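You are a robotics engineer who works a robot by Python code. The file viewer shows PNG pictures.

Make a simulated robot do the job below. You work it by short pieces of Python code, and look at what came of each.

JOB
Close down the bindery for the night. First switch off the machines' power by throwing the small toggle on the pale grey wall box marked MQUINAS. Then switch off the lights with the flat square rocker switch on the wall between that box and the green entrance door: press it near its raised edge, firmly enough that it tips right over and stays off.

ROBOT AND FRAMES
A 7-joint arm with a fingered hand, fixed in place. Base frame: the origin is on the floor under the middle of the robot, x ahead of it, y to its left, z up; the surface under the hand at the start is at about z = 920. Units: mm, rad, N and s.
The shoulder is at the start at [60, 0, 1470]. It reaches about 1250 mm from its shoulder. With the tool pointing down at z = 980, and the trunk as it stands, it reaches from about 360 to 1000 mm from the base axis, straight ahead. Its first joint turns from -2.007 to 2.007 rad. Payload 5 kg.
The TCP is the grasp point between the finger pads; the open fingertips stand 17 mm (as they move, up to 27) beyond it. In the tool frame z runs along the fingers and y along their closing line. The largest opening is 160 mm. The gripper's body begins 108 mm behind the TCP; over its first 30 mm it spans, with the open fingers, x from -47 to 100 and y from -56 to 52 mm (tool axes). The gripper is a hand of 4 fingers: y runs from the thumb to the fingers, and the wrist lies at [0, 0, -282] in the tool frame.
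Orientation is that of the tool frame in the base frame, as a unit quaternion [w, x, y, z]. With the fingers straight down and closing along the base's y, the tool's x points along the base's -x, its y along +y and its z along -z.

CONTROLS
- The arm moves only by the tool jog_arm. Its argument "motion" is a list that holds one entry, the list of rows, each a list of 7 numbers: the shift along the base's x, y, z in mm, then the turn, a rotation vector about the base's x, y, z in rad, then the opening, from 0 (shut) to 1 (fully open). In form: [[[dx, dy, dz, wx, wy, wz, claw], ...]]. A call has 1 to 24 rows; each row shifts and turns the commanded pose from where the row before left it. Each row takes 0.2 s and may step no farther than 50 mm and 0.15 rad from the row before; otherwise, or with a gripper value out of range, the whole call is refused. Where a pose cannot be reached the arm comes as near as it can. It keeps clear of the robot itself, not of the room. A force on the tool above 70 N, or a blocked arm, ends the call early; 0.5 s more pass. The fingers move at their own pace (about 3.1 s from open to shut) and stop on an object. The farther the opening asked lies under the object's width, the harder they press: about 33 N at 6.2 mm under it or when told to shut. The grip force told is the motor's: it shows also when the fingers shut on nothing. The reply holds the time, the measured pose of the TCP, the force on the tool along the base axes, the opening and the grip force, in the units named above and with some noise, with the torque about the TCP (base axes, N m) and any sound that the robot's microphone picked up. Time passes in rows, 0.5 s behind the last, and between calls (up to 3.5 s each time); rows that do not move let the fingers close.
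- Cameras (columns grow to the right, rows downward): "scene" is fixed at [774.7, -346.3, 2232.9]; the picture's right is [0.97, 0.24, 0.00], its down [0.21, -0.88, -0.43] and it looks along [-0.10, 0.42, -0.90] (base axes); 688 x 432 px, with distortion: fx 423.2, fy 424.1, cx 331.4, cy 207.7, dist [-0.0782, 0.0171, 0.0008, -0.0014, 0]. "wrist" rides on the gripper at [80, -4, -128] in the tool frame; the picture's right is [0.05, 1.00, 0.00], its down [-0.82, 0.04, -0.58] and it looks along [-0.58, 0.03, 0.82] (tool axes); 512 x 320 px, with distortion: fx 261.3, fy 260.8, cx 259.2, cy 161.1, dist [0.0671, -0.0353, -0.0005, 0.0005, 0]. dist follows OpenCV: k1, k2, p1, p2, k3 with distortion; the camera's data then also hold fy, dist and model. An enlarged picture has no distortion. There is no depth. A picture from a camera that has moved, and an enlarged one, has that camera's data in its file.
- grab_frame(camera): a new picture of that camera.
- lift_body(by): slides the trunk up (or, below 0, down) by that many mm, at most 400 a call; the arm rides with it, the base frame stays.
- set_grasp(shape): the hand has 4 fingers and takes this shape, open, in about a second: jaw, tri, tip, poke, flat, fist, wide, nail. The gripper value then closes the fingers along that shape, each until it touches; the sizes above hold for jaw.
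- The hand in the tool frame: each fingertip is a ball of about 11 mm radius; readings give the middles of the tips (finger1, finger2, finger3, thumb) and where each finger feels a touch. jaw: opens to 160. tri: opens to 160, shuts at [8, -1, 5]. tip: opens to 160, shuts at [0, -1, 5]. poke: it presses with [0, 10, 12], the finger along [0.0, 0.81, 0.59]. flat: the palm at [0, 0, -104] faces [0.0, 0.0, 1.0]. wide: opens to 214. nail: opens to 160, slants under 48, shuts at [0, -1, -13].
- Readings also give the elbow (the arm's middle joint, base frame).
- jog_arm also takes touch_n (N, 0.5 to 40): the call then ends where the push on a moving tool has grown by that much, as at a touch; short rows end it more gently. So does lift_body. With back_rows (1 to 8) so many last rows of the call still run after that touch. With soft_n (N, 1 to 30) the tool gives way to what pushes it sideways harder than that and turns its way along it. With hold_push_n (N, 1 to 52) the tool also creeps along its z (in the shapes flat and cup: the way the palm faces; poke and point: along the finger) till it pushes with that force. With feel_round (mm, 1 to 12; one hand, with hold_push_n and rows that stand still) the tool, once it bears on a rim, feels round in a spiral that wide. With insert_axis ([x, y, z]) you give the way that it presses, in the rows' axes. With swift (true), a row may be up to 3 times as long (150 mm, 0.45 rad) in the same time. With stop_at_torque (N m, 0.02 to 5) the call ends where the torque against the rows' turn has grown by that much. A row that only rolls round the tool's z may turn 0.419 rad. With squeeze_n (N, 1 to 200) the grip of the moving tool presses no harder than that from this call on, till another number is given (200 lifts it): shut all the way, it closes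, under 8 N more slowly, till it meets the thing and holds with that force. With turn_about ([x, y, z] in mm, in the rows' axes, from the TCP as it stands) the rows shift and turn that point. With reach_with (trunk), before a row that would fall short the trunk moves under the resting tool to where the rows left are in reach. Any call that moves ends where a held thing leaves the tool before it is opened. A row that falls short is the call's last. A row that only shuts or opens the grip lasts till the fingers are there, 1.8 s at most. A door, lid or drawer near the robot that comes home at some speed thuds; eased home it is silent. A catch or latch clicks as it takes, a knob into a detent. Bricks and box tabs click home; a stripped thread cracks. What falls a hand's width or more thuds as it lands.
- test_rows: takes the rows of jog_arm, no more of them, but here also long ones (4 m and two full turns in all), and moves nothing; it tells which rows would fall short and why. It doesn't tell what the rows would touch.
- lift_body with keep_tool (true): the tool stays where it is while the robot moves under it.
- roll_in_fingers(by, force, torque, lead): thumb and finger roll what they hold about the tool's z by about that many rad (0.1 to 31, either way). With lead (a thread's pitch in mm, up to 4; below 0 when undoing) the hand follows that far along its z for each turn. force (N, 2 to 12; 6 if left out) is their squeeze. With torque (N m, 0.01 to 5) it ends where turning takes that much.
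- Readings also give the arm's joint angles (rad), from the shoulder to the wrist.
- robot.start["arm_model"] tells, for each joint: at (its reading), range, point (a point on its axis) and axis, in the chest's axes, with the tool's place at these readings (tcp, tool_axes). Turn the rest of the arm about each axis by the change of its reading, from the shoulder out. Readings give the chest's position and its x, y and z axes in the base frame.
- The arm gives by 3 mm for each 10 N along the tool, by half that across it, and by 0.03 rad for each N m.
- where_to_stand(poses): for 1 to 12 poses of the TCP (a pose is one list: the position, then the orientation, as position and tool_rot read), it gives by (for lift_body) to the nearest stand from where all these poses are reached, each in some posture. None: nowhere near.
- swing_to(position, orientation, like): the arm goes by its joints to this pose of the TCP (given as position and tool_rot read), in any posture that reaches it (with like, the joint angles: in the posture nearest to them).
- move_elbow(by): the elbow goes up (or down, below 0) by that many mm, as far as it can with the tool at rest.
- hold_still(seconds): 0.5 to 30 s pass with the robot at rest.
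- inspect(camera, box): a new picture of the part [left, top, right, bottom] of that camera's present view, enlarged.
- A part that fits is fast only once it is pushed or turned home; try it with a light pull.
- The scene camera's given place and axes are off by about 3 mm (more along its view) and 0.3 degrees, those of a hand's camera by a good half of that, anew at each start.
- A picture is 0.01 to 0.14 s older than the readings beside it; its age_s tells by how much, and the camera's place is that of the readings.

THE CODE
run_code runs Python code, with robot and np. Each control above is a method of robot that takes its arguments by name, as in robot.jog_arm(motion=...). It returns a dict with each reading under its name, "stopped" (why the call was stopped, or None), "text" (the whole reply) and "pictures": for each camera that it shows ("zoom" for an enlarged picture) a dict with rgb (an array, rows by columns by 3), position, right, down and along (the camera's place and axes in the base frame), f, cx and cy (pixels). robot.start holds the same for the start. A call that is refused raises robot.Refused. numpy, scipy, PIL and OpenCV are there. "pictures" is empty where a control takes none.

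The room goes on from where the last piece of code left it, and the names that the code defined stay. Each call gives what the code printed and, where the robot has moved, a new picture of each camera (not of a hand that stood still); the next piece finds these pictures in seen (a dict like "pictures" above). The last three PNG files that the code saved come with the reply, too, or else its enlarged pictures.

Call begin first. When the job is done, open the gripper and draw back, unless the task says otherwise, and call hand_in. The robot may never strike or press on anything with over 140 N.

Request:
begin()

```text
The code runs in /workdir/runs/start0.
t: 0.0
position: [629.6, 99.7, 1694.8]
tool_rot: [0.0, -0.001, 1.0, 0.0]
ft_force: [0.6, -0.1, 0.4]
moment: [-0.01, 0.02, 0.0]
gripper_width: 160.4
grasp_force: 0.0
shape: jaw
fingertips: [[30.4, 90.0, 6.5], [-0.7, 90.4, 8.0], [-29.7, 90.1, 6.8], [-0.3, -92.0, 3.8]]
joint angles: [-0.094, 0.148, 0.091, 1.475, -0.014, 1.52, -1.386]
elbow: [175.8, 15.8, 1959.3]
trunk travel left (down, up): [-825.0, 165.0]
chest position: [0.0, 0.6, 1469.7]
chest axes: [[1.0, 0.0, -0.0001], [0.0, 1.0, -0.0001], [0.0001, 0.0001, 1.0]]
at 0 s; pictures: scene, wrist
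```

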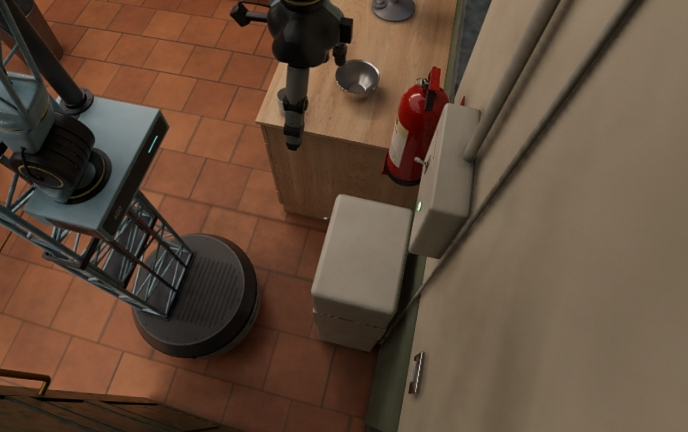

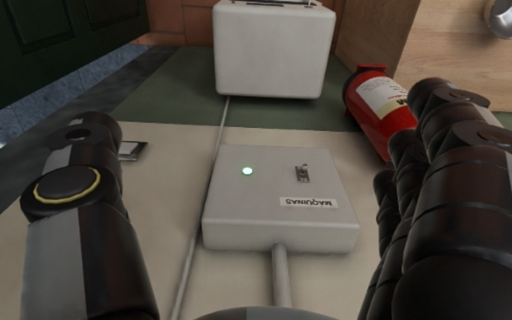

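```python
import pprint
s=robot.start
for k,v in s.items():
    if k!='pictures': print(k, v)
for c,p in s['pictures'].items():
    print(c,{k:v for k,v in p.items() if k!='rgb'})
r1=robot.inspect(camera='wrist',box=[220,130,380,230])
r2=robot.inspect(camera='scene',box=[380,100,500,260])
r3=robot.inspect(camera='scene',box=[370,330,470,410])
```

```text
stopped None
text t: 0.0
position: [629.6, 99.7, 1694.8]
tool_rot: [0.0, -0.001, 1.0, 0.0]
ft_force: [0.6, -0.1, 0.4]
moment: [-0.01, 0.02, 0.0]
gripper_width: 160.4
grasp_force: 0.0
shape: jaw
fingertips: [[30.4, 90.0, 6.5], [-0.7, 90.4, 8.0], [-29.7, 90.1, 6.8], [-0.3, -92.0, 3.8]]
joint angles: [-0.094, 0.148, 0.091, 1.475, -0.014, 1.52, -1.386]
elbow: [175.8, 15.8, 1959.3]
trunk travel left (down, up): [-825.0, 165.0]
chest position: [0.0, 0.6, 1469.7]
chest axes: [[1.0, 0.0, -0.0001], [0.0, 1.0, -0.0001], [0.0001, 0.0001, 1.0]]
t 0.0
position [629.6, 99.7, 1694.8]
tool_rot [0.0, -0.001, 1.0, 0.0]
ft_force [0.6, -0.1, 0.4]
moment [-0.01, 0.02, 0.0]
gripper_width 160.4
grasp_force 0.0
shape jaw
fingertips [[30.4, 90.0, 6.5], [-0.7, 90.4, 8.0], [-29.7, 90.1, 6.8], [-0.3, -92.0, 3.8]]
joint angles [-0.094, 0.148, 0.091, 1.475, -0.014, 1.52, -1.386]
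elbow [175.8, 15.8, 1959.3]
trunk travel left (down, up) [-825.0, 165.0]
chest position [0.0, 0.6, 1469.7]
chest axes [[1.0, 0.0, -0.0001], [0.0, 1.0, -0.0001], [0.0001, 0.0001, 1.0]]
arm_model {'at': [-0.09442, 0.14888, 0.09128, 1.47393, -0.01344, 1.51931, -1.38544], 'range': [[-1.95477, 1.95477], [-0.31416, 2.70526], [-2.56563, 2.56563], [0.03491, 2.56563], [-2.86234, 2.86234], [-2.00713, 2.00713], [-3.00197, 3.00197]], 'point': [[59.9, -0.2, -99.9], [59.9, -0.2, 0.1], [82.0, 1.9, 148.2], [175.6, 14.7, 487.4], [322.7, 41.6, 522.9], [630.2, 99.3, 506.8], [630.2, 99.3, 436.8]], 'axis': [[0.0001, 0.0001, -1.0], [-0.0942, 0.9956, 0.0001], [0.1477, 0.0139, 0.9889], [-0.1835, 0.9829, 0.0136], [0.9816, 0.184, -0.0514], [-0.1842, 0.9829, 0.0002], [0.0, 0.0002, -1.0]], 'slides': [False, False, False, False, False, False, False], 'tcp': [630.2, 99.3, 225.1], 'tool_axes': [[-1.0, 0.0, 0.0], [0.0, 1.0, 0.0002], [0.0, 0.0002, -1.0]]}
scene {'position': array([ 774.7, -346.3, 2232.9]), 'right': array([0.9715, 0.2372, 0.    ]), 'down': array([ 0.2137, -0.8753, -0.4338]), 'along': array([-0.1029,  0.4214, -0.901 ]), 'f': 423.2, 'cx': 331.4, 'cy': 207.7, 'fy': 424.1, 'dist': array([-0.0782,  0.0171,  0.0008, -0.0014,  0.    ]), 'model': 'radial', 'age_s': 0.104}
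wrist {'position': array([ 551.5,   95.9, 1821.4]), 'right': array([-0.0518,  0.9987,  0.0011]), 'down': array([0.8156, 0.0417, 0.5773]), 'along': array([ 0.5764,  0.0309, -0.8166]), 'f': 261.3, 'cx': 259.2, 'cy': 161.1, 'fy': 260.8, 'dist': array([ 0.0671, -0.0353, -0.0005,  0.0005,  0.    ]), 'model': 'radial', 'age_s': 0.045}
at 0 s; pictures: 002_zoom.png, 003_zoom.png, 004_zoom.png
```

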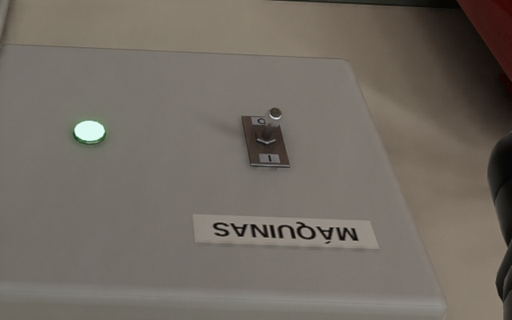

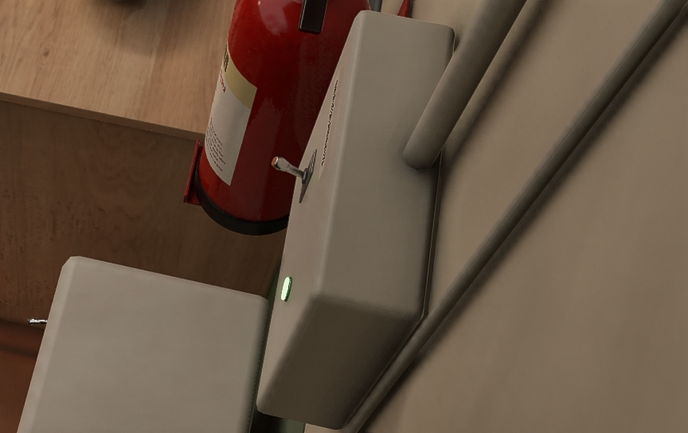

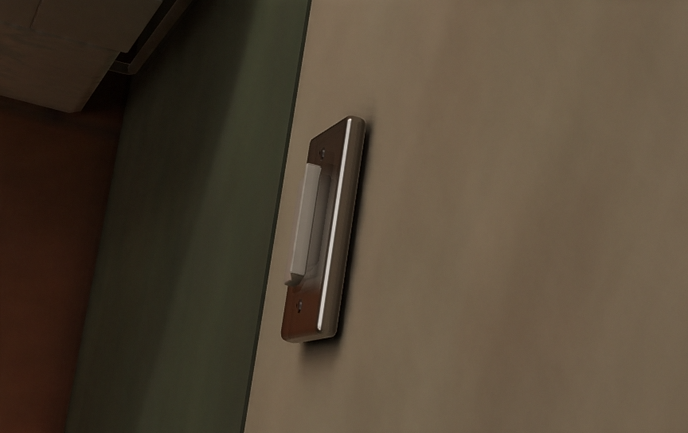

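```python
import cv2
from scipy.spatial.transform import Rotation as Rot
from PIL import Image
def ray(p,u,v):
    fy=p.get('fy',p['f'])
    if p.get('dist') is not None and np.any(p.get('dist')):
        K=np.array([[p['f'],0,p['cx']],[0,fy,p['cy']],[0,0,1]])
        x,y=cv2.undistortPoints(np.array([[[u,v]]],float),K,np.array(p['dist']))[0,0]
    else:
        x=(u-p['cx'])/p['f'];y=(v-p['cy'])/fy
    d=np.array(p['along'])+x*np.array(p['right'])+y*np.array(p['down'])
    return np.array(p['position'],float),d/np.linalg.norm(d)
def tri(*rays):
    A=np.zeros((3,3));b=np.zeros(3)
    for o,d in rays:
        M=np.eye(3)-np.outer(d,d);A+=M;b+=M@o
    X=np.linalg.solve(A,b)
    return X.round(1),[round(float(np.linalg.norm(np.cross(X-o,d))),1) for o,d in rays]
def proj(p,X):
    d=np.array(X,float)-p['position']
    c=np.array([d@p['right'],d@p['down'],d@p['along']])
    K=np.array([[p['f'],0,p['cx']],[0,p.get('fy',p['f']),p['cy']],[0,0,1]])
    dist=np.array(p['dist']) if p.get('dist') is not None else np.zeros(5)
    return cv2.projectPoints(c[None],np.zeros(3),np.zeros(3),K,dist)[0].ravel()
z1=r1['pictures']['zoom'];z2=r2['pictures']['zoom'];z3=r3['pictures']['zoom']
for z in (z1,z2,z3): print({k:v for k,v in z.items() if k!='rgb'})
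print('tip',tri(ray(z1,274,114),ray(z2,276,161)))
print('base',tri(ray(z1,266,139),ray(z2,304,175)))
print('lamp',tri(ray(z1,89,131),ray(z2,285,288)))
r4=robot.inspect(camera='wrist',box=[100,125,164,165])
```

```text
{'position': array([ 551.5,   95.9, 1821.4]), 'right': array([-0.0518,  0.9987,  0.0011]), 'down': array([0.8156, 0.0417, 0.5773]), 'along': array([ 0.5764,  0.0309, -0.8166]), 'f': 838.0, 'cx': 127.4, 'cy': 99.6, 'age_s': 0.045}
{'position': array([ 774.7, -346.3, 2232.9]), 'right': array([0.9715, 0.2372, 0.    ]), 'down': array([ 0.2137, -0.8753, -0.4338]), 'along': array([-0.1029,  0.4214, -0.901 ]), 'f': 1128.3, 'cx': 49.7, 'cy': 292.1, 'age_s': 0.104}
{'position': array([ 774.7, -346.3, 2232.9]), 'right': array([0.9715, 0.2372, 0.    ]), 'down': array([ 0.2137, -0.8753, -0.4338]), 'along': array([-0.1029,  0.4214, -0.901 ]), 'f': 2177.9, 'cx': -122.7, 'cy': -632.4, 'age_s': 0.104}
tip (array([ 838.8,  197.7, 1422.5]), [0.3, 0.3])
base (array([ 865.4,  197.8, 1411.5]), [1.1, 1.1])
lamp (array([ 865.8,   88.3, 1410.1]), [1.0, 1.0])
at 0 s; pictures: 005_zoom.png
```

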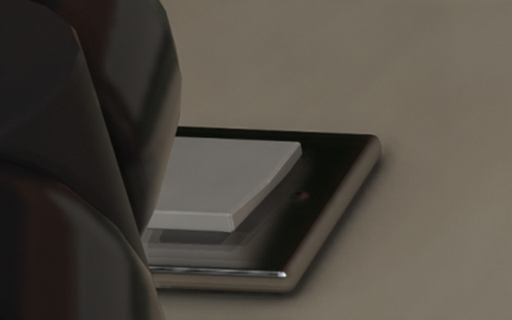

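```python
z4=r4['pictures']['zoom']
print('plate top +y',tri(ray(z4,285,273),ray(z3,349,119)))
print('plate bot +y',tri(ray(z4,376,136),ray(z3,311,141)))
print('rocker top +y',tri(ray(z4,232,214),ray(z3,310,164)))
print('rocker bot +y',tri(ray(z4,300,143),ray(z3,305,164)))
for nm,(u,v) in dict(a=(320,332),b=(283,338),c=(290,274)).items():
    o,d=ray(z3,u,v)
    for x in (935,945,955): print(nm,x,(o+d*(x-o[0])/d[0]).round(1))
w=s['pictures']['wrist'];sc=s['pictures']['scene']
print('box top front -y',tri(ray(w,203,222),ray(sc,430,209)))
print('box top front +y',tri(ray(w,359,226),ray(sc,447,104)))
print('box top back -y',tri(ray(w,205,249),ray(sc,467,218)))
```

```text
plate top +y (array([ 940.3, -190.5, 1281.8]), [1.9, 1.9])
plate bot +y (array([ 939.5, -190.4, 1200. ]), [2.3, 2.3])
rocker top +y (array([ 929.4, -210. , 1266.9]), [1.6, 1.6])
rocker bot +y (array([ 932.9, -205.3, 1220.8]), [0.4, 0.4])
a 935 [ 935.  -276.8 1306.8]
a 945 [ 945.  -272.5 1249. ]
a 955 [ 955.  -268.1 1191.3]
b 935 [ 935.  -276.4 1220.6]
b 945 [ 945.  -272.  1157.5]
b 955 [ 955.  -267.7 1094.3]
c 935 [ 935.  -250.1 1213.9]
c 945 [ 945.  -244.1 1150.3]
c 955 [ 955.  -238.1 1086.7]
box top front -y (array([ 873. ,   22.2, 1536.5]), [2.6, 2.6])
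box top front +y (array([ 874.2,  273.8, 1533.9]), [0.3, 0.3])
box top back -y (array([ 941.9,   20.8, 1535.8]), [2.6, 2.6])
at 0 s; pictures: none, as the robot has not moved
```

```python
r=robot.set_grasp(shape='poke');print(r['text'])
r=robot.hold_still(seconds=1);print(r['text'])
```

```text
t: 1.6
position: [629.6, 99.7, 1694.8]
tool_rot: [0.0, -0.001, 1.0, 0.0]
ft_force: [-0.2, 0.1, -1.1]
moment: [0.02, 0.01, -0.01]
gripper_width: 0.0
grasp_force: 0.0
shape: poke
fingertips: [[30.2, 12.1, -38.7], [0.3, 12.9, -37.0], [-29.4, 12.4, -38.1], [0.5, 4.9, 4.0]]
joint angles: [-0.094, 0.148, 0.091, 1.473, -0.014, 1.52, -1.386]
elbow: [175.8, 15.8, 1959.3]
trunk travel left (down, up): [-825.0, 165.0]
chest position: [0.0, 0.5, 1469.7]
chest axes: [[1.0, 0.0, -0.0001], [0.0, 1.0, -0.0001], [0.0001, 0.0001, 1.0]]
t: 2.6
position: [629.6, 99.7, 1694.7]
tool_rot: [0.0, -0.001, 1.0, 0.0]
ft_force: [0.3, -0.1, -0.4]
mean force: [-0.15, -0.15, 0.11]
moment: [-0.01, 0.0, -0.03]
gripper_width: 0.0
grasp_force: 0.0
shape: poke
fingertips: [[29.9, 13.9, -38.6], [-0.2, 14.3, -38.8], [-30.5, 14.3, -38.7], [0.3, -0.6, 4.5]]
joint angles: [-0.094, 0.148, 0.091, 1.475, -0.014, 1.52, -1.386]
elbow: [175.8, 15.8, 1959.3]
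trunk travel left (down, up): [-825.0, 165.0]
chest position: [0.0, 0.6, 1469.7]
chest axes: [[1.0, 0.0, -0.0001], [0.0, 1.0, -0.0001], [0.0001, 0.0001, 1.0]]
at 3 s; pictures: scene, wrist
```

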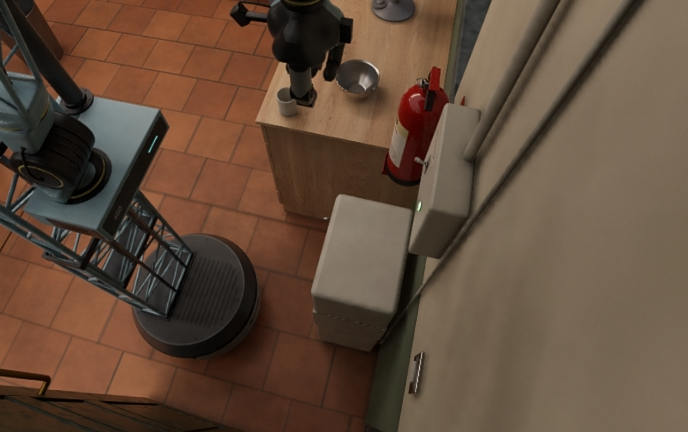

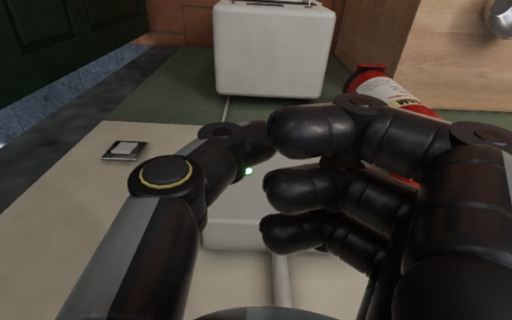

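```python
def q2R(q): return Rot.from_quat([q[1],q[2],q[3],q[0]])
def R2q(R):
    q=R.as_quat();return [q[3],q[0],q[1],q[2]]
last=r
def plan(p,R=None,step=30,astep=0.1,claw=0,frm=None):
    frm=frm or last
    p0=np.array(frm['position']);R0=q2R(frm['tool_rot'])
    dp=np.array(p,float)-p0
    w=(R*R0.inv()).as_rotvec() if R is not None else np.zeros(3)
    n=int(max(1,np.ceil(np.linalg.norm(dp)/step),np.ceil(np.linalg.norm(w)/astep)))
    return [[*map(float,dp/n),*map(float,w/n),claw] for _ in range(n)]
def go(p,R=None,step=30,astep=0.1,claw=0,show=True,**kw):
    global last
    rows=plan(p,R,step,astep,claw)
    for i in range(0,len(rows),24):
        last=robot.jog_arm(motion=[rows[i:i+24]],**kw)
        if last['stopped']: break
    if show: print(last['text'])
    return last
def Rfrom(z,y):
    z=np.array(z,float);z/=np.linalg.norm(z);y=np.array(y,float);y-=z*(y@z);y/=np.linalg.norm(y)
    return Rot.from_matrix(np.c_[np.cross(y,z),y,z])
Rw=Rfrom([1,0,0],[0,1,0])
rows=plan([730,198,1480],Rw)
print(len(rows));print(robot.test_rows(motion=[rows])['text'])
r5=robot.inspect(camera='wrist',box=[90,128,160,172])
r6=robot.inspect(camera='scene',box=[220,0,390,130])
```

```text
16
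every row is in reach
fingertips at the last pose, as now bent (base frame): [[692.0, 211.0, 1451.0], [692.0, 211.0, 1481.0], [692.0, 211.0, 1511.0], [735.0, 197.0, 1481.0]]
at 3 s; pictures: scene, wrist, 010_zoom.png, 011_zoom.png
```

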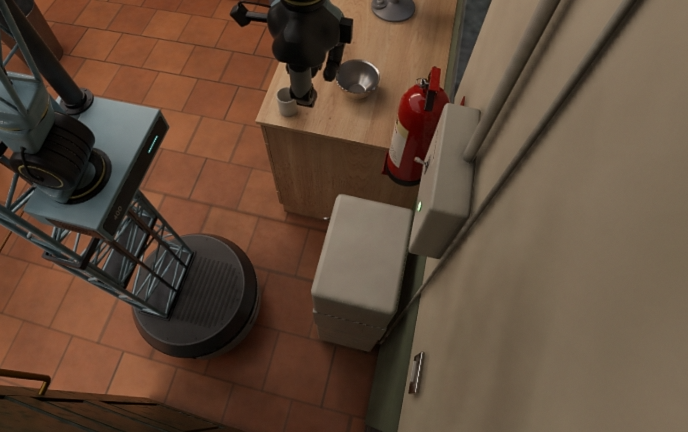

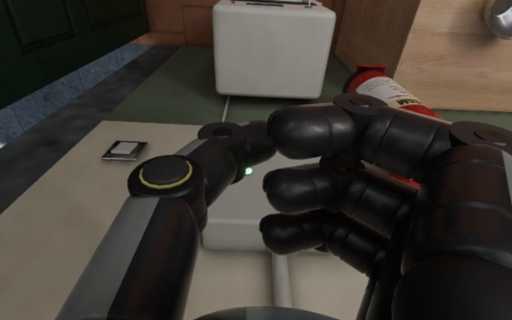

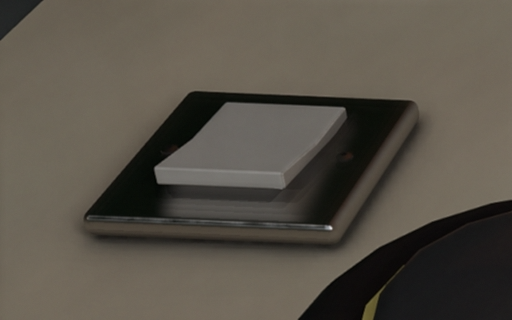

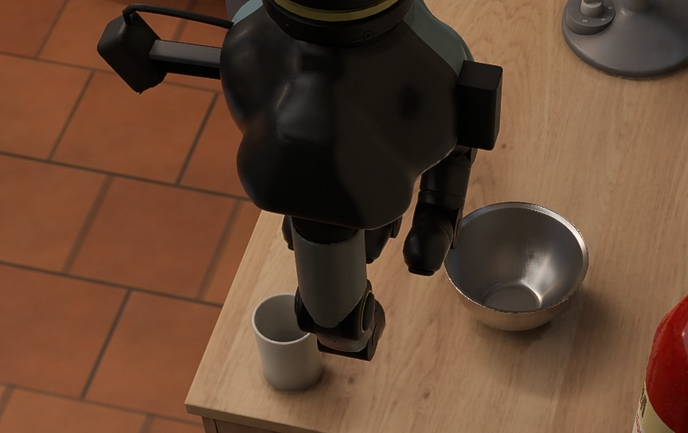

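```python
z5=r5['pictures']['zoom']
go([730,198,1480],Rw)
```

```text
t: 7.6
position: [732.0, 196.9, 1481.5]
tool_rot: [0.707, 0.001, 0.707, 0.0]
ft_force: [0.6, 0.5, 0.4]
moment: [-0.02, 0.05, -0.02]
gripper_width: 0.0
grasp_force: 0.1
shape: poke
fingertips: [[29.9, 13.9, -38.6], [-0.2, 14.3, -38.8], [-30.5, 14.3, -38.7], [0.3, -0.6, 4.5]]
joint angles: [-0.148, 0.464, 0.36, 2.382, -2.663, 1.358, 1.285]
elbow: [313.8, 52.2, 1897.7]
joints allow a turn about the tool's z of: [2.443, -5.411]
trunk travel left (down, up): [-825.0, 165.0]
chest position: [0.2, 0.7, 1469.7]
chest axes: [[1.0, 0.0, -0.0002], [0.0, 1.0, -0.0002], [0.0002, 0.0002, 1.0]]
at 8 s; pictures: scene, wrist
```

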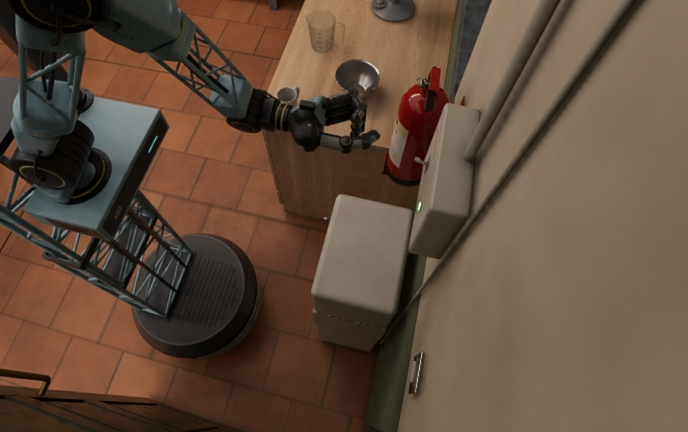

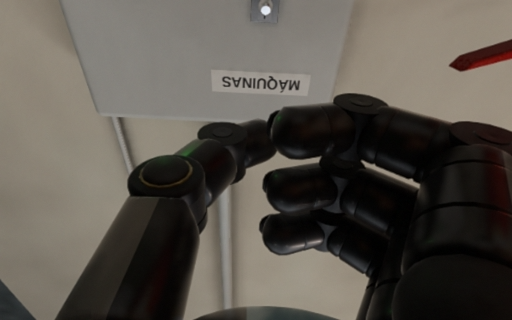

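```python
go([780,198,1450],Rw)
pw=robot.grab_frame(camera='wrist')['pictures']['wrist']
uv=proj(pw,[852,198,1416]);print(uv)
r7=robot.inspect(camera='wrist',box=[int(uv[0]-56),max(0,int(uv[1]-35)),int(uv[0]+56),max(0,int(uv[1]-35))+70])
r8=robot.inspect(camera='scene',box=[345,110,457,180])
```

```text
t: 9.0
position: [779.8, 199.1, 1449.9]
tool_rot: [0.708, 0.001, 0.707, 0.0]
ft_force: [-0.5, -0.8, 0.1]
moment: [0.05, 0.01, -0.01]
gripper_width: 0.0
grasp_force: 0.1
shape: poke
fingertips: [[29.9, 13.9, -38.6], [-0.2, 14.3, -38.8], [-30.5, 14.3, -38.7], [0.3, -0.6, 4.5]]
joint angles: [-0.138, 0.572, 0.33, 2.279, -2.717, 1.356, 1.283]
elbow: [360.2, 55.7, 1870.3]
joints allow a turn about the tool's z of: [2.269, -5.585]
trunk travel left (down, up): [-825.0, 165.0]
chest position: [-0.1, 0.7, 1469.8]
chest axes: [[1.0, 0.0, 0.0], [0.0, 1.0, -0.0002], [0.0, 0.0002, 1.0]]
[261.51723969  54.67302433]
at 9 s; pictures: scene, wrist, 017_zoom.png, 018_zoom.png
```

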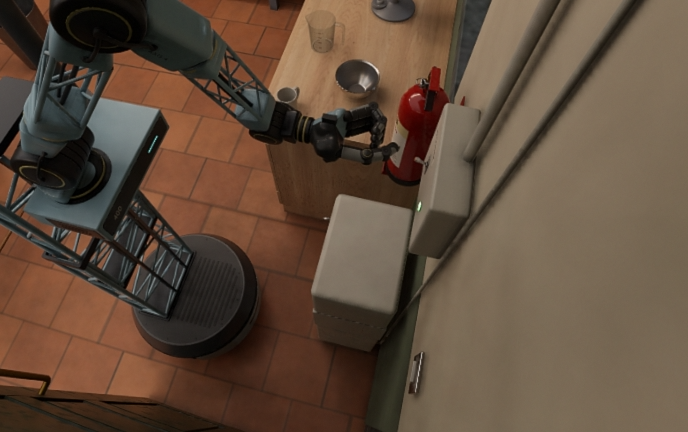

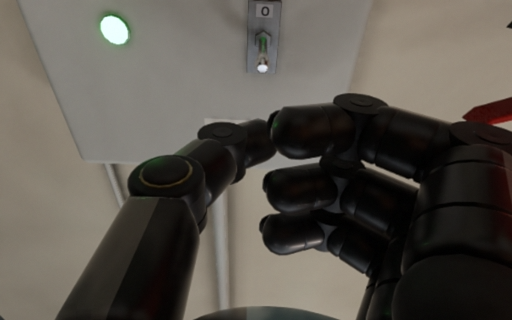

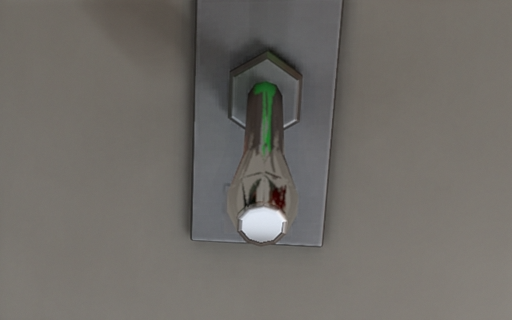

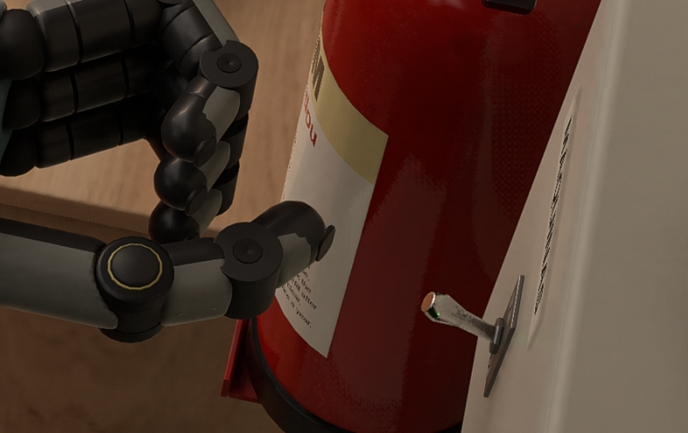

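```python
z7=r7['pictures']['zoom'];z8=r8['pictures']['zoom']
print('tip w-w',tri(ray(z1,274,114),ray(z7,262,225)))
print('tip w-s',tri(ray(z8,428,301),ray(z7,262,225)))
print('tip all',tri(ray(z1,274,114),ray(z8,428,301),ray(z7,262,225)))
print('base all',tri(ray(z1,266,139),ray(z8,497,334),ray(z7,265,92)))
print('lamp',tri(ray(z1,89,131),ray(z2,285,288),ray(pw,114.5,29.5)))
def tipw(r,i=3): return np.array(r['position'])+q2R(r['tool_rot']).apply(r['fingertips'][i])
print(tipw(last),proj(z8,tipw(last)),proj(pw,tipw(last)))
```

```text
tip w-w (array([ 839.3,  198.4, 1422.2]), [0.4, 0.4])
tip w-s (array([ 837.4,  198.5, 1421.5]), [0.4, 0.4])
tip all (array([ 838.2,  198.2, 1422.1]), [0.9, 0.9, 0.7])
base all (array([ 866.8,  198.8, 1409. ]), [1.2, 1.1, 0.4])
lamp (array([ 866.6,   89.1, 1408.7]), [1.0, 1.5, 0.9])
[ 784.29956788  198.49406002 1449.60550786] [297.47372504 229.02771299] [259.85143274 143.26729986]
at 9 s; pictures: none, as the robot has not moved
```

```python
go([825,201,1450],Rw,step=15,show=False)
go([841,201,1446],Rw,step=5,touch_n=4)
print(tipw(last))
r9=robot.inspect(camera='scene',box=[365,115,477,185])
r10=robot.inspect(camera='wrist',box=[200,70,328,170])
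```

```text
t: 11.5
position: [839.7, 200.1, 1444.5]
tool_rot: [0.707, 0.0, 0.707, 0.001]
ft_force: [0.2, 0.0, -0.8]
moment: [0.0, 0.02, 0.01]
gripper_width: 0.0
grasp_force: 0.1
shape: poke
fingertips: [[29.9, 13.9, -38.6], [-0.2, 14.3, -38.8], [-30.5, 14.3, -38.7], [0.3, -0.6, 4.5]]
joint angles: [-0.122, 0.634, 0.309, 2.14, -2.754, 1.271, 1.258]
elbow: [386.1, 52.6, 1846.5]
joints allow a turn about the tool's z of: [2.094, -5.411]
trunk travel left (down, up): [-825.0, 165.0]
chest position: [-0.2, 0.2, 1469.8]
chest axes: [[1.0, 0.0, 0.0001], [0.0, 1.0, 0.0001], [-0.0001, -0.0001, 1.0]]
[ 844.20084385  199.50679044 1444.19915615]
at 12 s; pictures: scene, wrist, 022_zoom.png, 023_zoom.png
```

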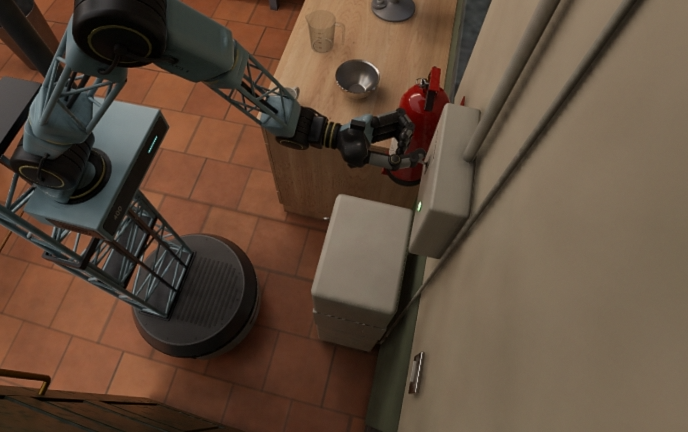

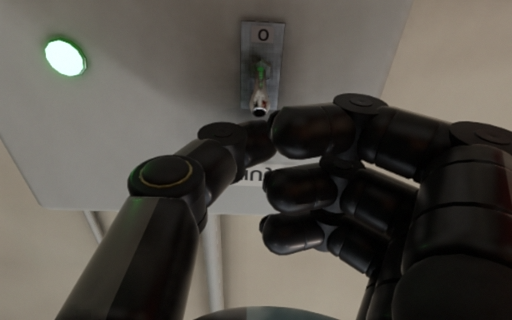

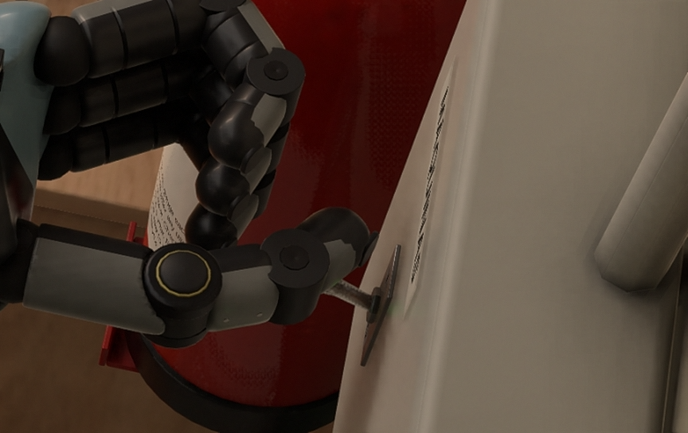

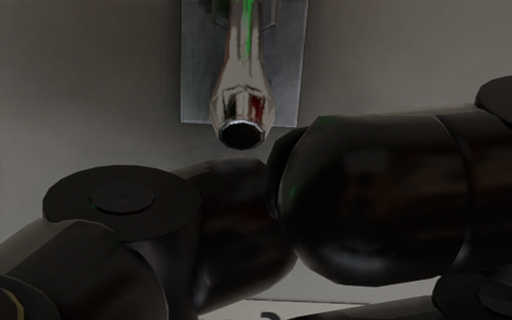

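```python
go([840.5,201,1419],Rw,step=2,touch_n=10)
print(last['stopped'],tipw(last))
r9=robot.inspect(camera='scene',box=[365,125,477,225])
r10=robot.inspect(camera='wrist',box=[200,70,328,170])
```

```text
t: 14.6
position: [841.8, 203.8, 1419.3]
tool_rot: [0.707, 0.001, 0.707, -0.001]
ft_force: [0.2, 0.2, 0.6]
moment: [-0.01, -0.05, -0.01]
gripper_width: 0.0
grasp_force: 0.1
shape: poke
fingertips: [[29.9, 13.9, -38.6], [-0.2, 14.3, -38.8], [-30.5, 14.3, -38.7], [0.3, -0.6, 4.5]]
joint angles: [-0.129, 0.684, 0.302, 2.131, -2.768, 1.309, 1.269]
elbow: [402.0, 59.7, 1832.3]
joints allow a turn about the tool's z of: [2.094, -5.585]
trunk travel left (down, up): [-825.0, 165.0]
chest position: [0.0, 0.6, 1469.8]
chest axes: [[1.0, 0.0, -0.0001], [0.0, 1.0, -0.0002], [0.0001, 0.0002, 1.0]]
heard: click
None [ 846.29828469  203.18727258 1419.        ]
at 15 s; pictures: scene, wrist, 026_zoom.png, 027_zoom.png
```

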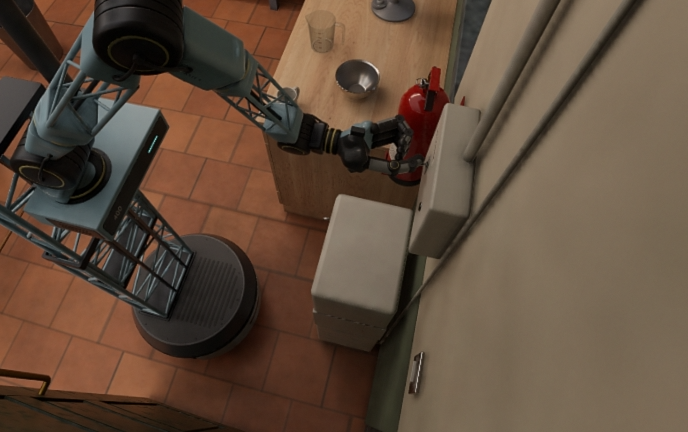

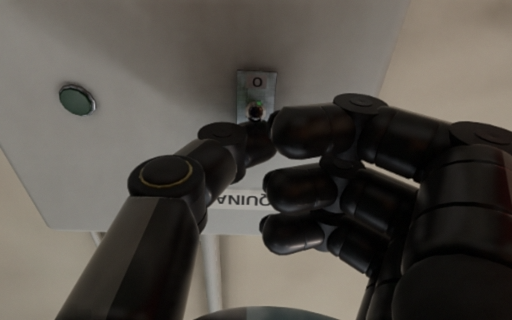

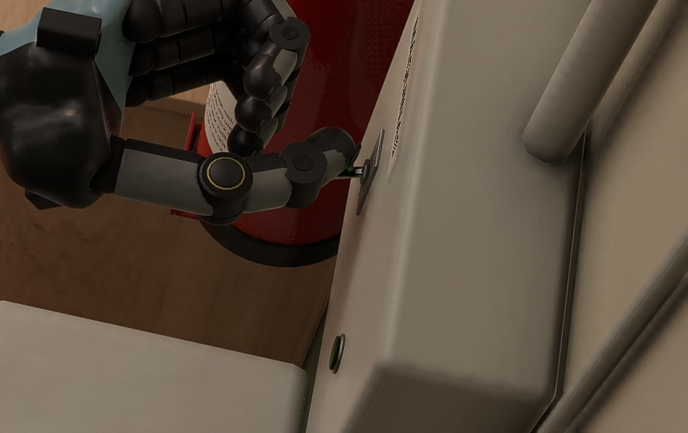

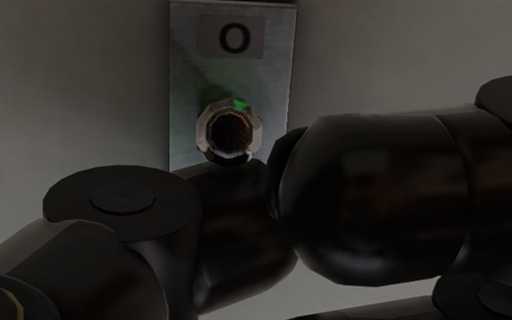

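```python
go([770,202,1426],Rw,step=15)
r9=robot.inspect(camera='scene',box=[380,130,480,225])
rows=plan([790,-230,1262],Rw)
print(len(rows));print(robot.test_rows(motion=[rows])['text'])
```

```text
t: 16.1
position: [768.9, 199.8, 1426.5]
tool_rot: [0.706, 0.0, 0.708, 0.001]
ft_force: [0.4, 0.2, 0.1]
moment: [0.01, 0.0, -0.02]
gripper_width: 0.0
grasp_force: 0.0
shape: poke
fingertips: [[29.9, 13.9, -38.6], [-0.2, 14.3, -38.8], [-30.5, 14.3, -38.7], [0.3, -0.6, 4.5]]
joint angles: [-0.15, 0.614, 0.328, 2.295, -2.723, 1.41, 1.299]
elbow: [373.5, 60.2, 1853.8]
joints allow a turn about the tool's z of: [2.094, -5.76]
trunk travel left (down, up): [-825.0, 165.0]
chest position: [0.0, 0.7, 1469.7]
chest axes: [[1.0, 0.0, -0.0001], [0.0, 1.0, -0.0002], [0.0001, 0.0002, 1.0]]
16
would fall short: row 6 (row 6: joint 5 at its end (1 is at the shoulder); short by 24.0 mm and 0.0 rad; another posture of the arm reaches the last pose; with reach_with the robot looks for a place from which the rows are in reach)
fingertips at the last pose, as now bent (base frame): [[751.0, -216.0, 1231.0], [751.0, -216.0, 1261.0], [751.0, -216.0, 1291.0], [794.0, -230.0, 1261.0]]
at 16 s; pictures: scene, wrist, 030_zoom.png
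```

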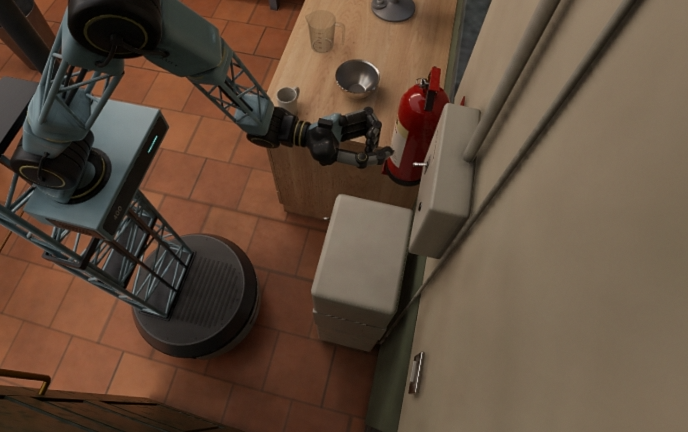

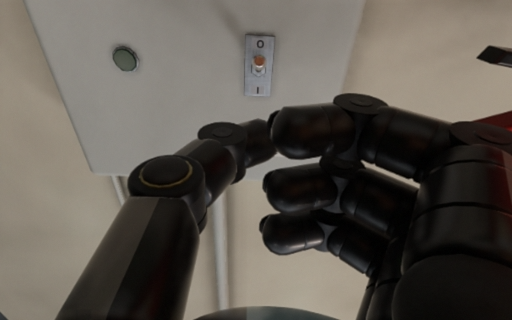

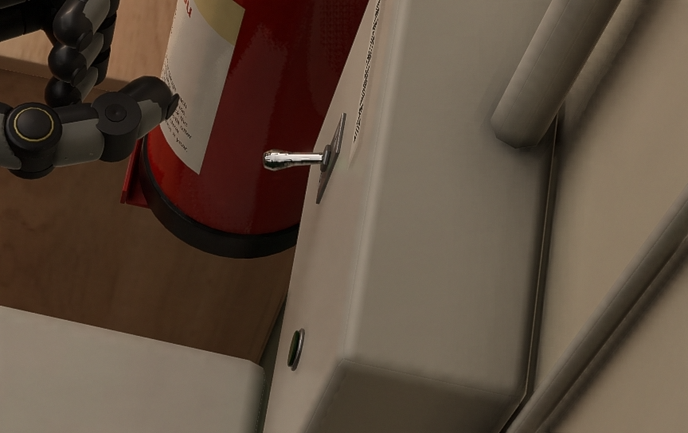

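```python
def chain(wps,frm=None,step=45,astep=0.14):
    frm=frm or last;rows=[]
    for p,R in wps:
        rows+=plan(p,R,step,astep,0,frm);frm={'position':p,'tool_rot':R2q(R)}
    return rows
def longrows(wps,frm=None): return chain(wps,frm,1e9,1e9)
for yaw in (10,15,20,25,30):
    Ry=Rot.from_euler('z',-yaw,degrees=True)*Rw
    rows=chain([([800,-230,1262],Ry),([930,-230,1258],Ry)])
    print(yaw,len(rows),robot.test_rows(motion=[rows])['text'].split('\n')[0])
pprint.pprint(robot.where_to_stand(poses=[[800,-230,1262,*R2q(Rw)],[930,-230,1258,*R2q(Rw)]])['text'])
```

```text
10 14 every row is in reach
15 14 every row is in reach
20 14 every row is in reach
25 14 every row is in reach
30 14 every row is in reach
'by: 0.0'
at 16 s; pictures: scene, wrist
```

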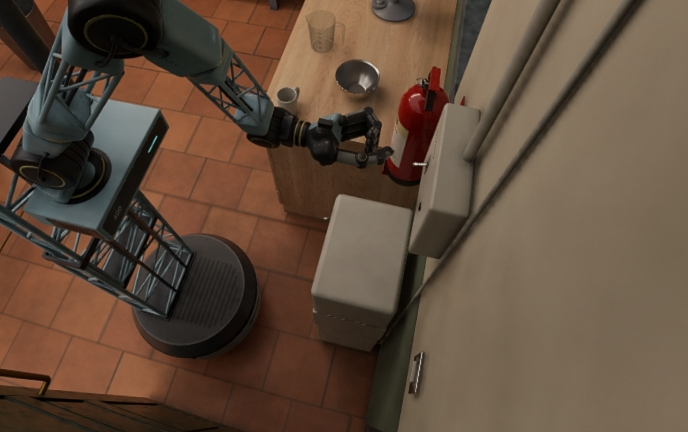

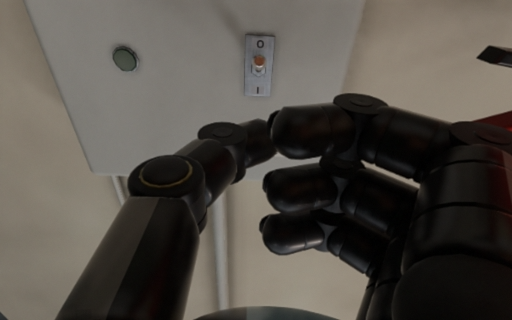

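```python
Ry=Rot.from_euler('z',-15,degrees=True)*Rw
print(robot.test_rows(motion=[chain([([780,-20,1340],Ry),([810,-230,1262],Ry),([930,-230,1258],Ry)])])['text'])
go([780,-20,1340],Ry,step=25)
```

```text
every row is in reach
fingertips at the last pose, as now bent (base frame): [[897.0, -205.0, 1227.0], [897.0, -205.0, 1257.0], [897.0, -205.0, 1287.0], [934.0, -230.0, 1257.0]]
t: 18.7
position: [779.8, -19.1, 1339.8]
tool_rot: [0.702, 0.092, 0.7, -0.096]
ft_force: [-0.5, 0.1, -0.7]
moment: [0.01, -0.01, -0.01]
gripper_width: 0.0
grasp_force: 0.1
shape: poke
fingertips: [[29.9, 13.9, -38.6], [-0.2, 14.3, -38.8], [-30.5, 14.3, -38.7], [0.3, -0.6, 4.5]]
joint angles: [0.031, 0.785, 0.162, 2.304, -2.798, 1.557, 1.438]
elbow: [440.9, -6.9, 1795.7]
joints allow a turn about the tool's z of: [1.745, -5.76]
trunk travel left (down, up): [-825.0, 165.0]
chest position: [-0.1, 0.9, 1469.8]
chest axes: [[1.0, 0.0001, 0.0], [-0.0001, 1.0, -0.0003], [0.0, 0.0003, 1.0]]
at 19 s; pictures: scene, wrist
```

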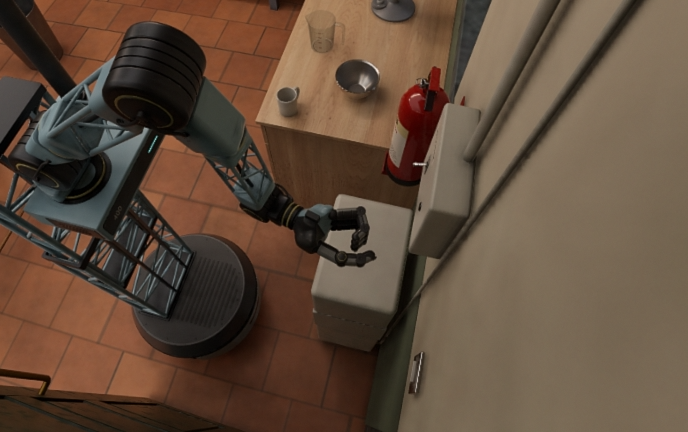

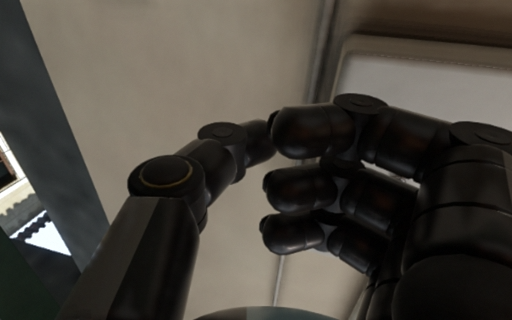

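```python
go([835,-215,1262],Ry,step=22)
pw=robot.grab_frame(camera='wrist')['pictures']['wrist']
uv=proj(pw,[935,-232,1242]);print(uv)
r11=robot.inspect(camera='wrist',box=[int(uv[0]-96),max(0,int(uv[1]-60)),int(uv[0]+96),max(0,int(uv[1]-60))+120])
r12=robot.inspect(camera='scene',box=[350,330,460,405])
```

```text
t: 21.2
position: [835.1, -216.5, 1260.5]
tool_rot: [0.7, 0.091, 0.703, -0.088]
ft_force: [-0.1, -1.0, -0.4]
moment: [-0.01, 0.0, 0.04]
gripper_width: 0.0
grasp_force: 0.1
shape: poke
fingertips: [[29.9, 13.9, -38.6], [-0.2, 14.3, -38.8], [-30.5, 14.3, -38.7], [0.3, -0.6, 4.5]]
joint angles: [-0.447, 1.285, -0.84, 2.073, -2.866, 1.372, 2.354]
elbow: [512.3, 182.6, 1586.0]
joints allow a turn about the tool's z of: [0.698, -1.571]
trunk travel left (down, up): [-825.0, 165.0]
chest position: [-0.6, 0.8, 1472.0]
chest axes: [[1.0, 0.0001, -0.0001], [-0.0001, 1.0, 0.0], [0.0001, 0.0, 1.0]]
[271.43371801  66.05967154]
at 21 s; pictures: scene, wrist, 045_zoom.png, 046_zoom.png
```

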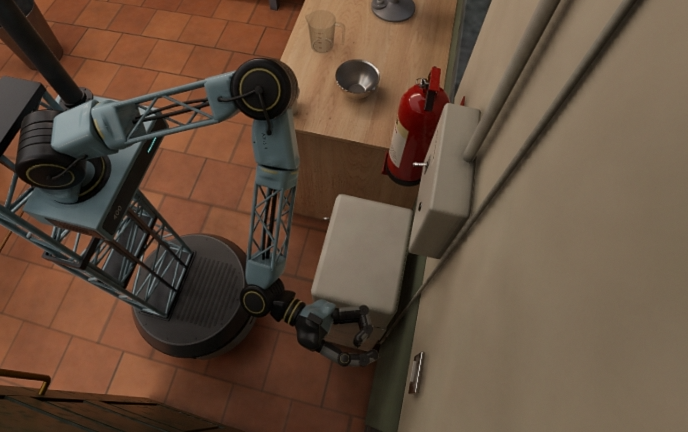

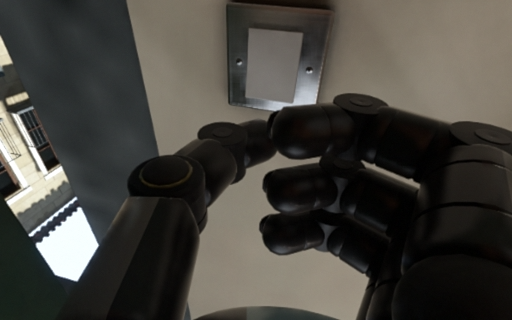

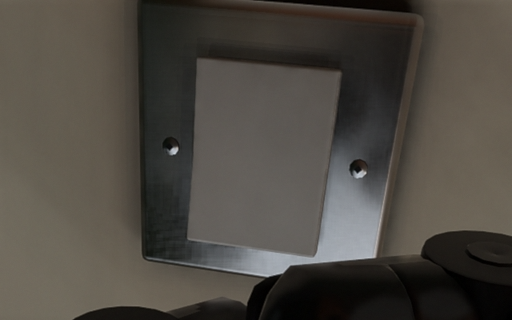

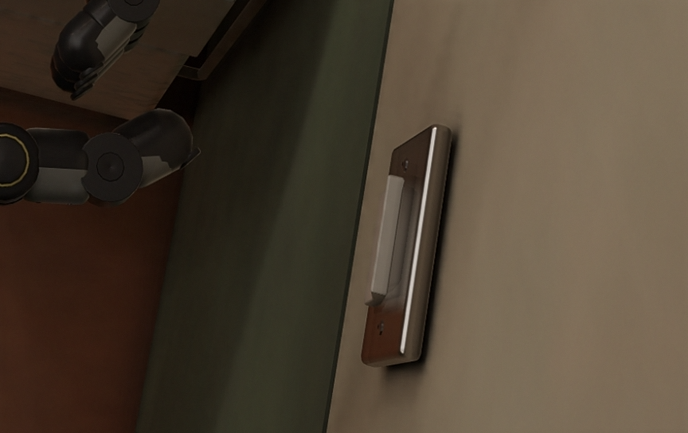

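```python
z11=r11['pictures']['zoom'];z12=r12['pictures']['zoom']
print('top+y',tri(ray(z5,284,174),ray(z11,316,255)),tri(ray(z12,388,175),ray(z11,316,255)))
print('top-y',tri(ray(z5,155,169),ray(z11,187,239)),tri(ray(z12,371,291),ray(z11,187,239)))
print('bot+y',tri(ray(z5,346,108),ray(z11,341,71)))
print('bot-y',tri(ray(z5,226,102),ray(z11,197,58)))
print('screw+y',tri(ray(z5,347,156),ray(z11,358,168)),tri(ray(z12,404,164),ray(z11,358,168)))
print('screw-y',tri(ray(z5,167,149),ray(z11,171,146)),tri(ray(z12,381,328),ray(z11,171,146)))
print(robot.test_rows(motion=[chain([([900,-231,1258],Ry),([935,-231,1258],Ry)],step=10)])['text'])
```

```text
top+y (array([ 930. , -208.6, 1268.9]), [0.6, 0.6]) (array([ 926.4, -210. , 1267.6]), [1.2, 1.2])
top-y (array([ 929.5, -252.3, 1269.6]), [0.9, 0.9]) (array([ 926.6, -253.4, 1268.7]), [1.1, 1.1])
bot+y (array([ 936.3, -208.8, 1214.9]), [0.7, 0.7])
bot-y (array([ 935.7, -252.3, 1215.1]), [0.7, 0.7])
screw+y (array([ 939.4, -199.5, 1242.2]), [1.1, 1.1]) (array([ 936.1, -201.1, 1241.7]), [0.8, 0.8])
screw-y (array([ 939.2, -261.9, 1242.7]), [0.2, 0.2]) (array([ 936.9, -262.9, 1242.1]), [1.5, 1.5])
every row is in reach
fingertips at the last pose, as now bent (base frame): [[902.0, -206.0, 1227.0], [902.0, -206.0, 1257.0], [901.0, -206.0, 1287.0], [939.0, -231.0, 1258.0]]
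at 21 s; pictures: scene, wrist
```

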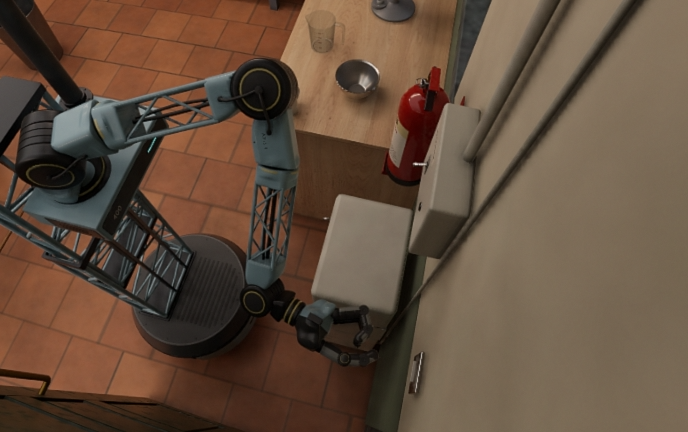

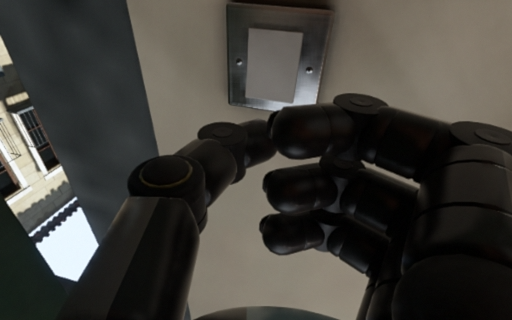

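```python
go([895,-232,1261],Ry,step=12,touch_n=5)
go([903,-232,1261],Ry,step=3,touch_n=3)
print(tipw(last))
r13=robot.inspect(camera='wrist',box=[176,30,336,180])
r14=robot.inspect(camera='scene',box=[350,330,460,405])
```

```text
t: 24.0
position: [896.3, -231.3, 1260.7]
tool_rot: [0.701, 0.092, 0.701, -0.095]
ft_force: [0.6, 0.1, 0.2]
moment: [0.01, 0.0, 0.02]
gripper_width: 0.0
grasp_force: 0.1
shape: poke
fingertips: [[29.9, 13.9, -38.6], [-0.2, 14.3, -38.8], [-30.5, 14.3, -38.7], [0.3, -0.6, 4.5]]
joint angles: [-0.419, 1.304, -0.862, 1.923, -2.868, 1.25, 2.337]
elbow: [520.2, 170.4, 1573.2]
joints allow a turn about the tool's z of: [0.698, -1.571]
trunk travel left (down, up): [-825.0, 165.0]
chest position: [0.5, 0.3, 1468.1]
chest axes: [[1.0, 0.0, -0.0002], [0.0, 1.0, -0.0001], [0.0002, 0.0001, 1.0]]
t: 25.1
position: [903.4, -231.2, 1261.6]
tool_rot: [0.702, 0.094, 0.7, -0.091]
ft_force: [0.3, 0.3, 0.3]
moment: [0.01, 0.0, -0.02]
gripper_width: 0.0
grasp_force: 0.1
shape: poke
fingertips: [[29.9, 13.9, -38.6], [-0.2, 14.3, -38.8], [-30.5, 14.3, -38.7], [0.3, -0.6, 4.5]]
joint angles: [-0.424, 1.318, -0.878, 1.908, -2.862, 1.237, 2.363]
elbow: [519.9, 174.0, 1567.5]
joints allow a turn about the tool's z of: [0.698, -1.571]
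trunk travel left (down, up): [-825.0, 165.0]
chest position: [0.6, 0.8, 1468.2]
chest axes: [[1.0, 0.0, -0.0002], [0.0, 1.0, -0.0005], [0.0002, 0.0005, 1.0]]
[ 907.59133442 -232.9455913  1261.30737938]
at 25 s; pictures: scene, wrist, 052_zoom.png, 053_zoom.png
```

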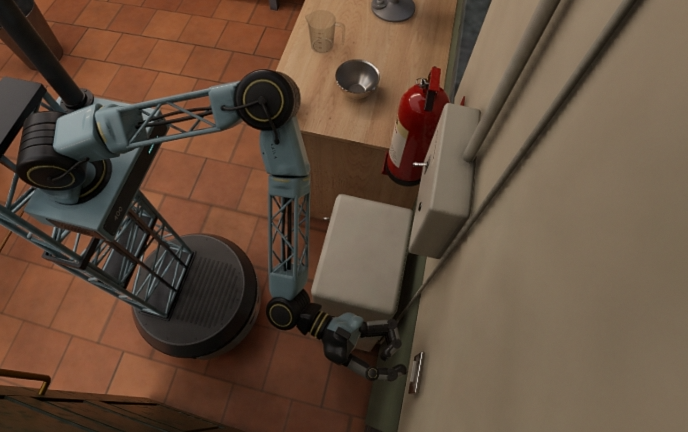

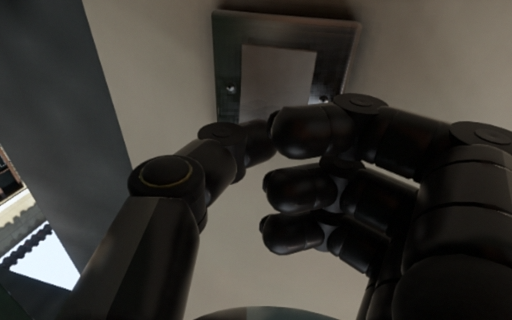

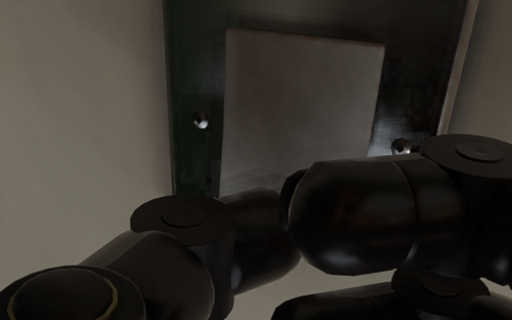

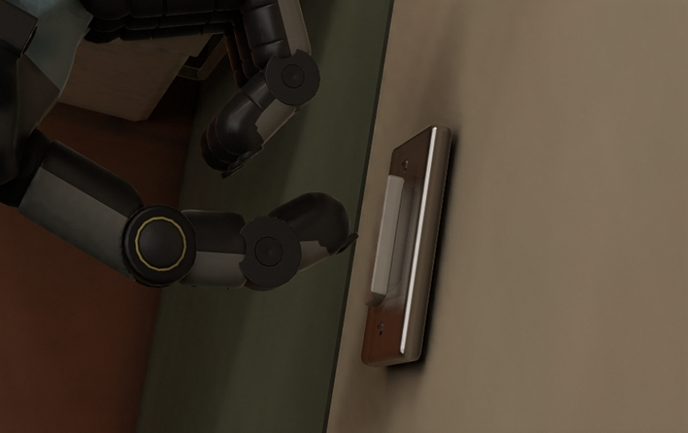

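```python
last=robot.jog_arm(motion=[[[1,0,0,0,0,0,0]]*22],touch_n=12);print(last['text'])
print(last['stopped'])
r14=robot.inspect(camera='scene',box=[350,330,460,405])
```

```text
t: 29.6
position: [912.9, -233.0, 1261.3]
tool_rot: [0.701, 0.096, 0.7, -0.093]
ft_force: [-4.9, 1.0, 1.4]
moment: [0.0, 0.01, -0.03]
gripper_width: 0.0
grasp_force: 0.1
shape: poke
fingertips: [[29.9, 13.9, -38.6], [-0.2, 14.3, -38.8], [-30.5, 14.3, -38.7], [0.3, -0.6, 4.5]]
touch: [-, -, -, [7.9, 4.4, 18.6]]
joint angles: [-0.415, 1.316, -0.873, 1.878, -2.864, 1.21, 2.347]
elbow: [521.4, 167.3, 1567.1]
joints allow a turn about the tool's z of: [0.698, -1.571]
trunk travel left (down, up): [-823.0, 167.0]
chest position: [-1.4, -1.0, 1468.5]
chest axes: [[1.0, 0.0003, 0.0003], [-0.0003, 1.0, 0.0], [-0.0003, 0.0, 1.0]]
heard: click
stopped in row 20: the force on the tool changed by as much as was asked; the commanded pose now lies on the row's line, as far along as the tool got
stopped in row 20: the force on the tool changed by as much as was asked; the commanded pose now lies on the row's line, as far along as the tool got
at 30 s; pictures: scene, wrist, 056_zoom.png
```

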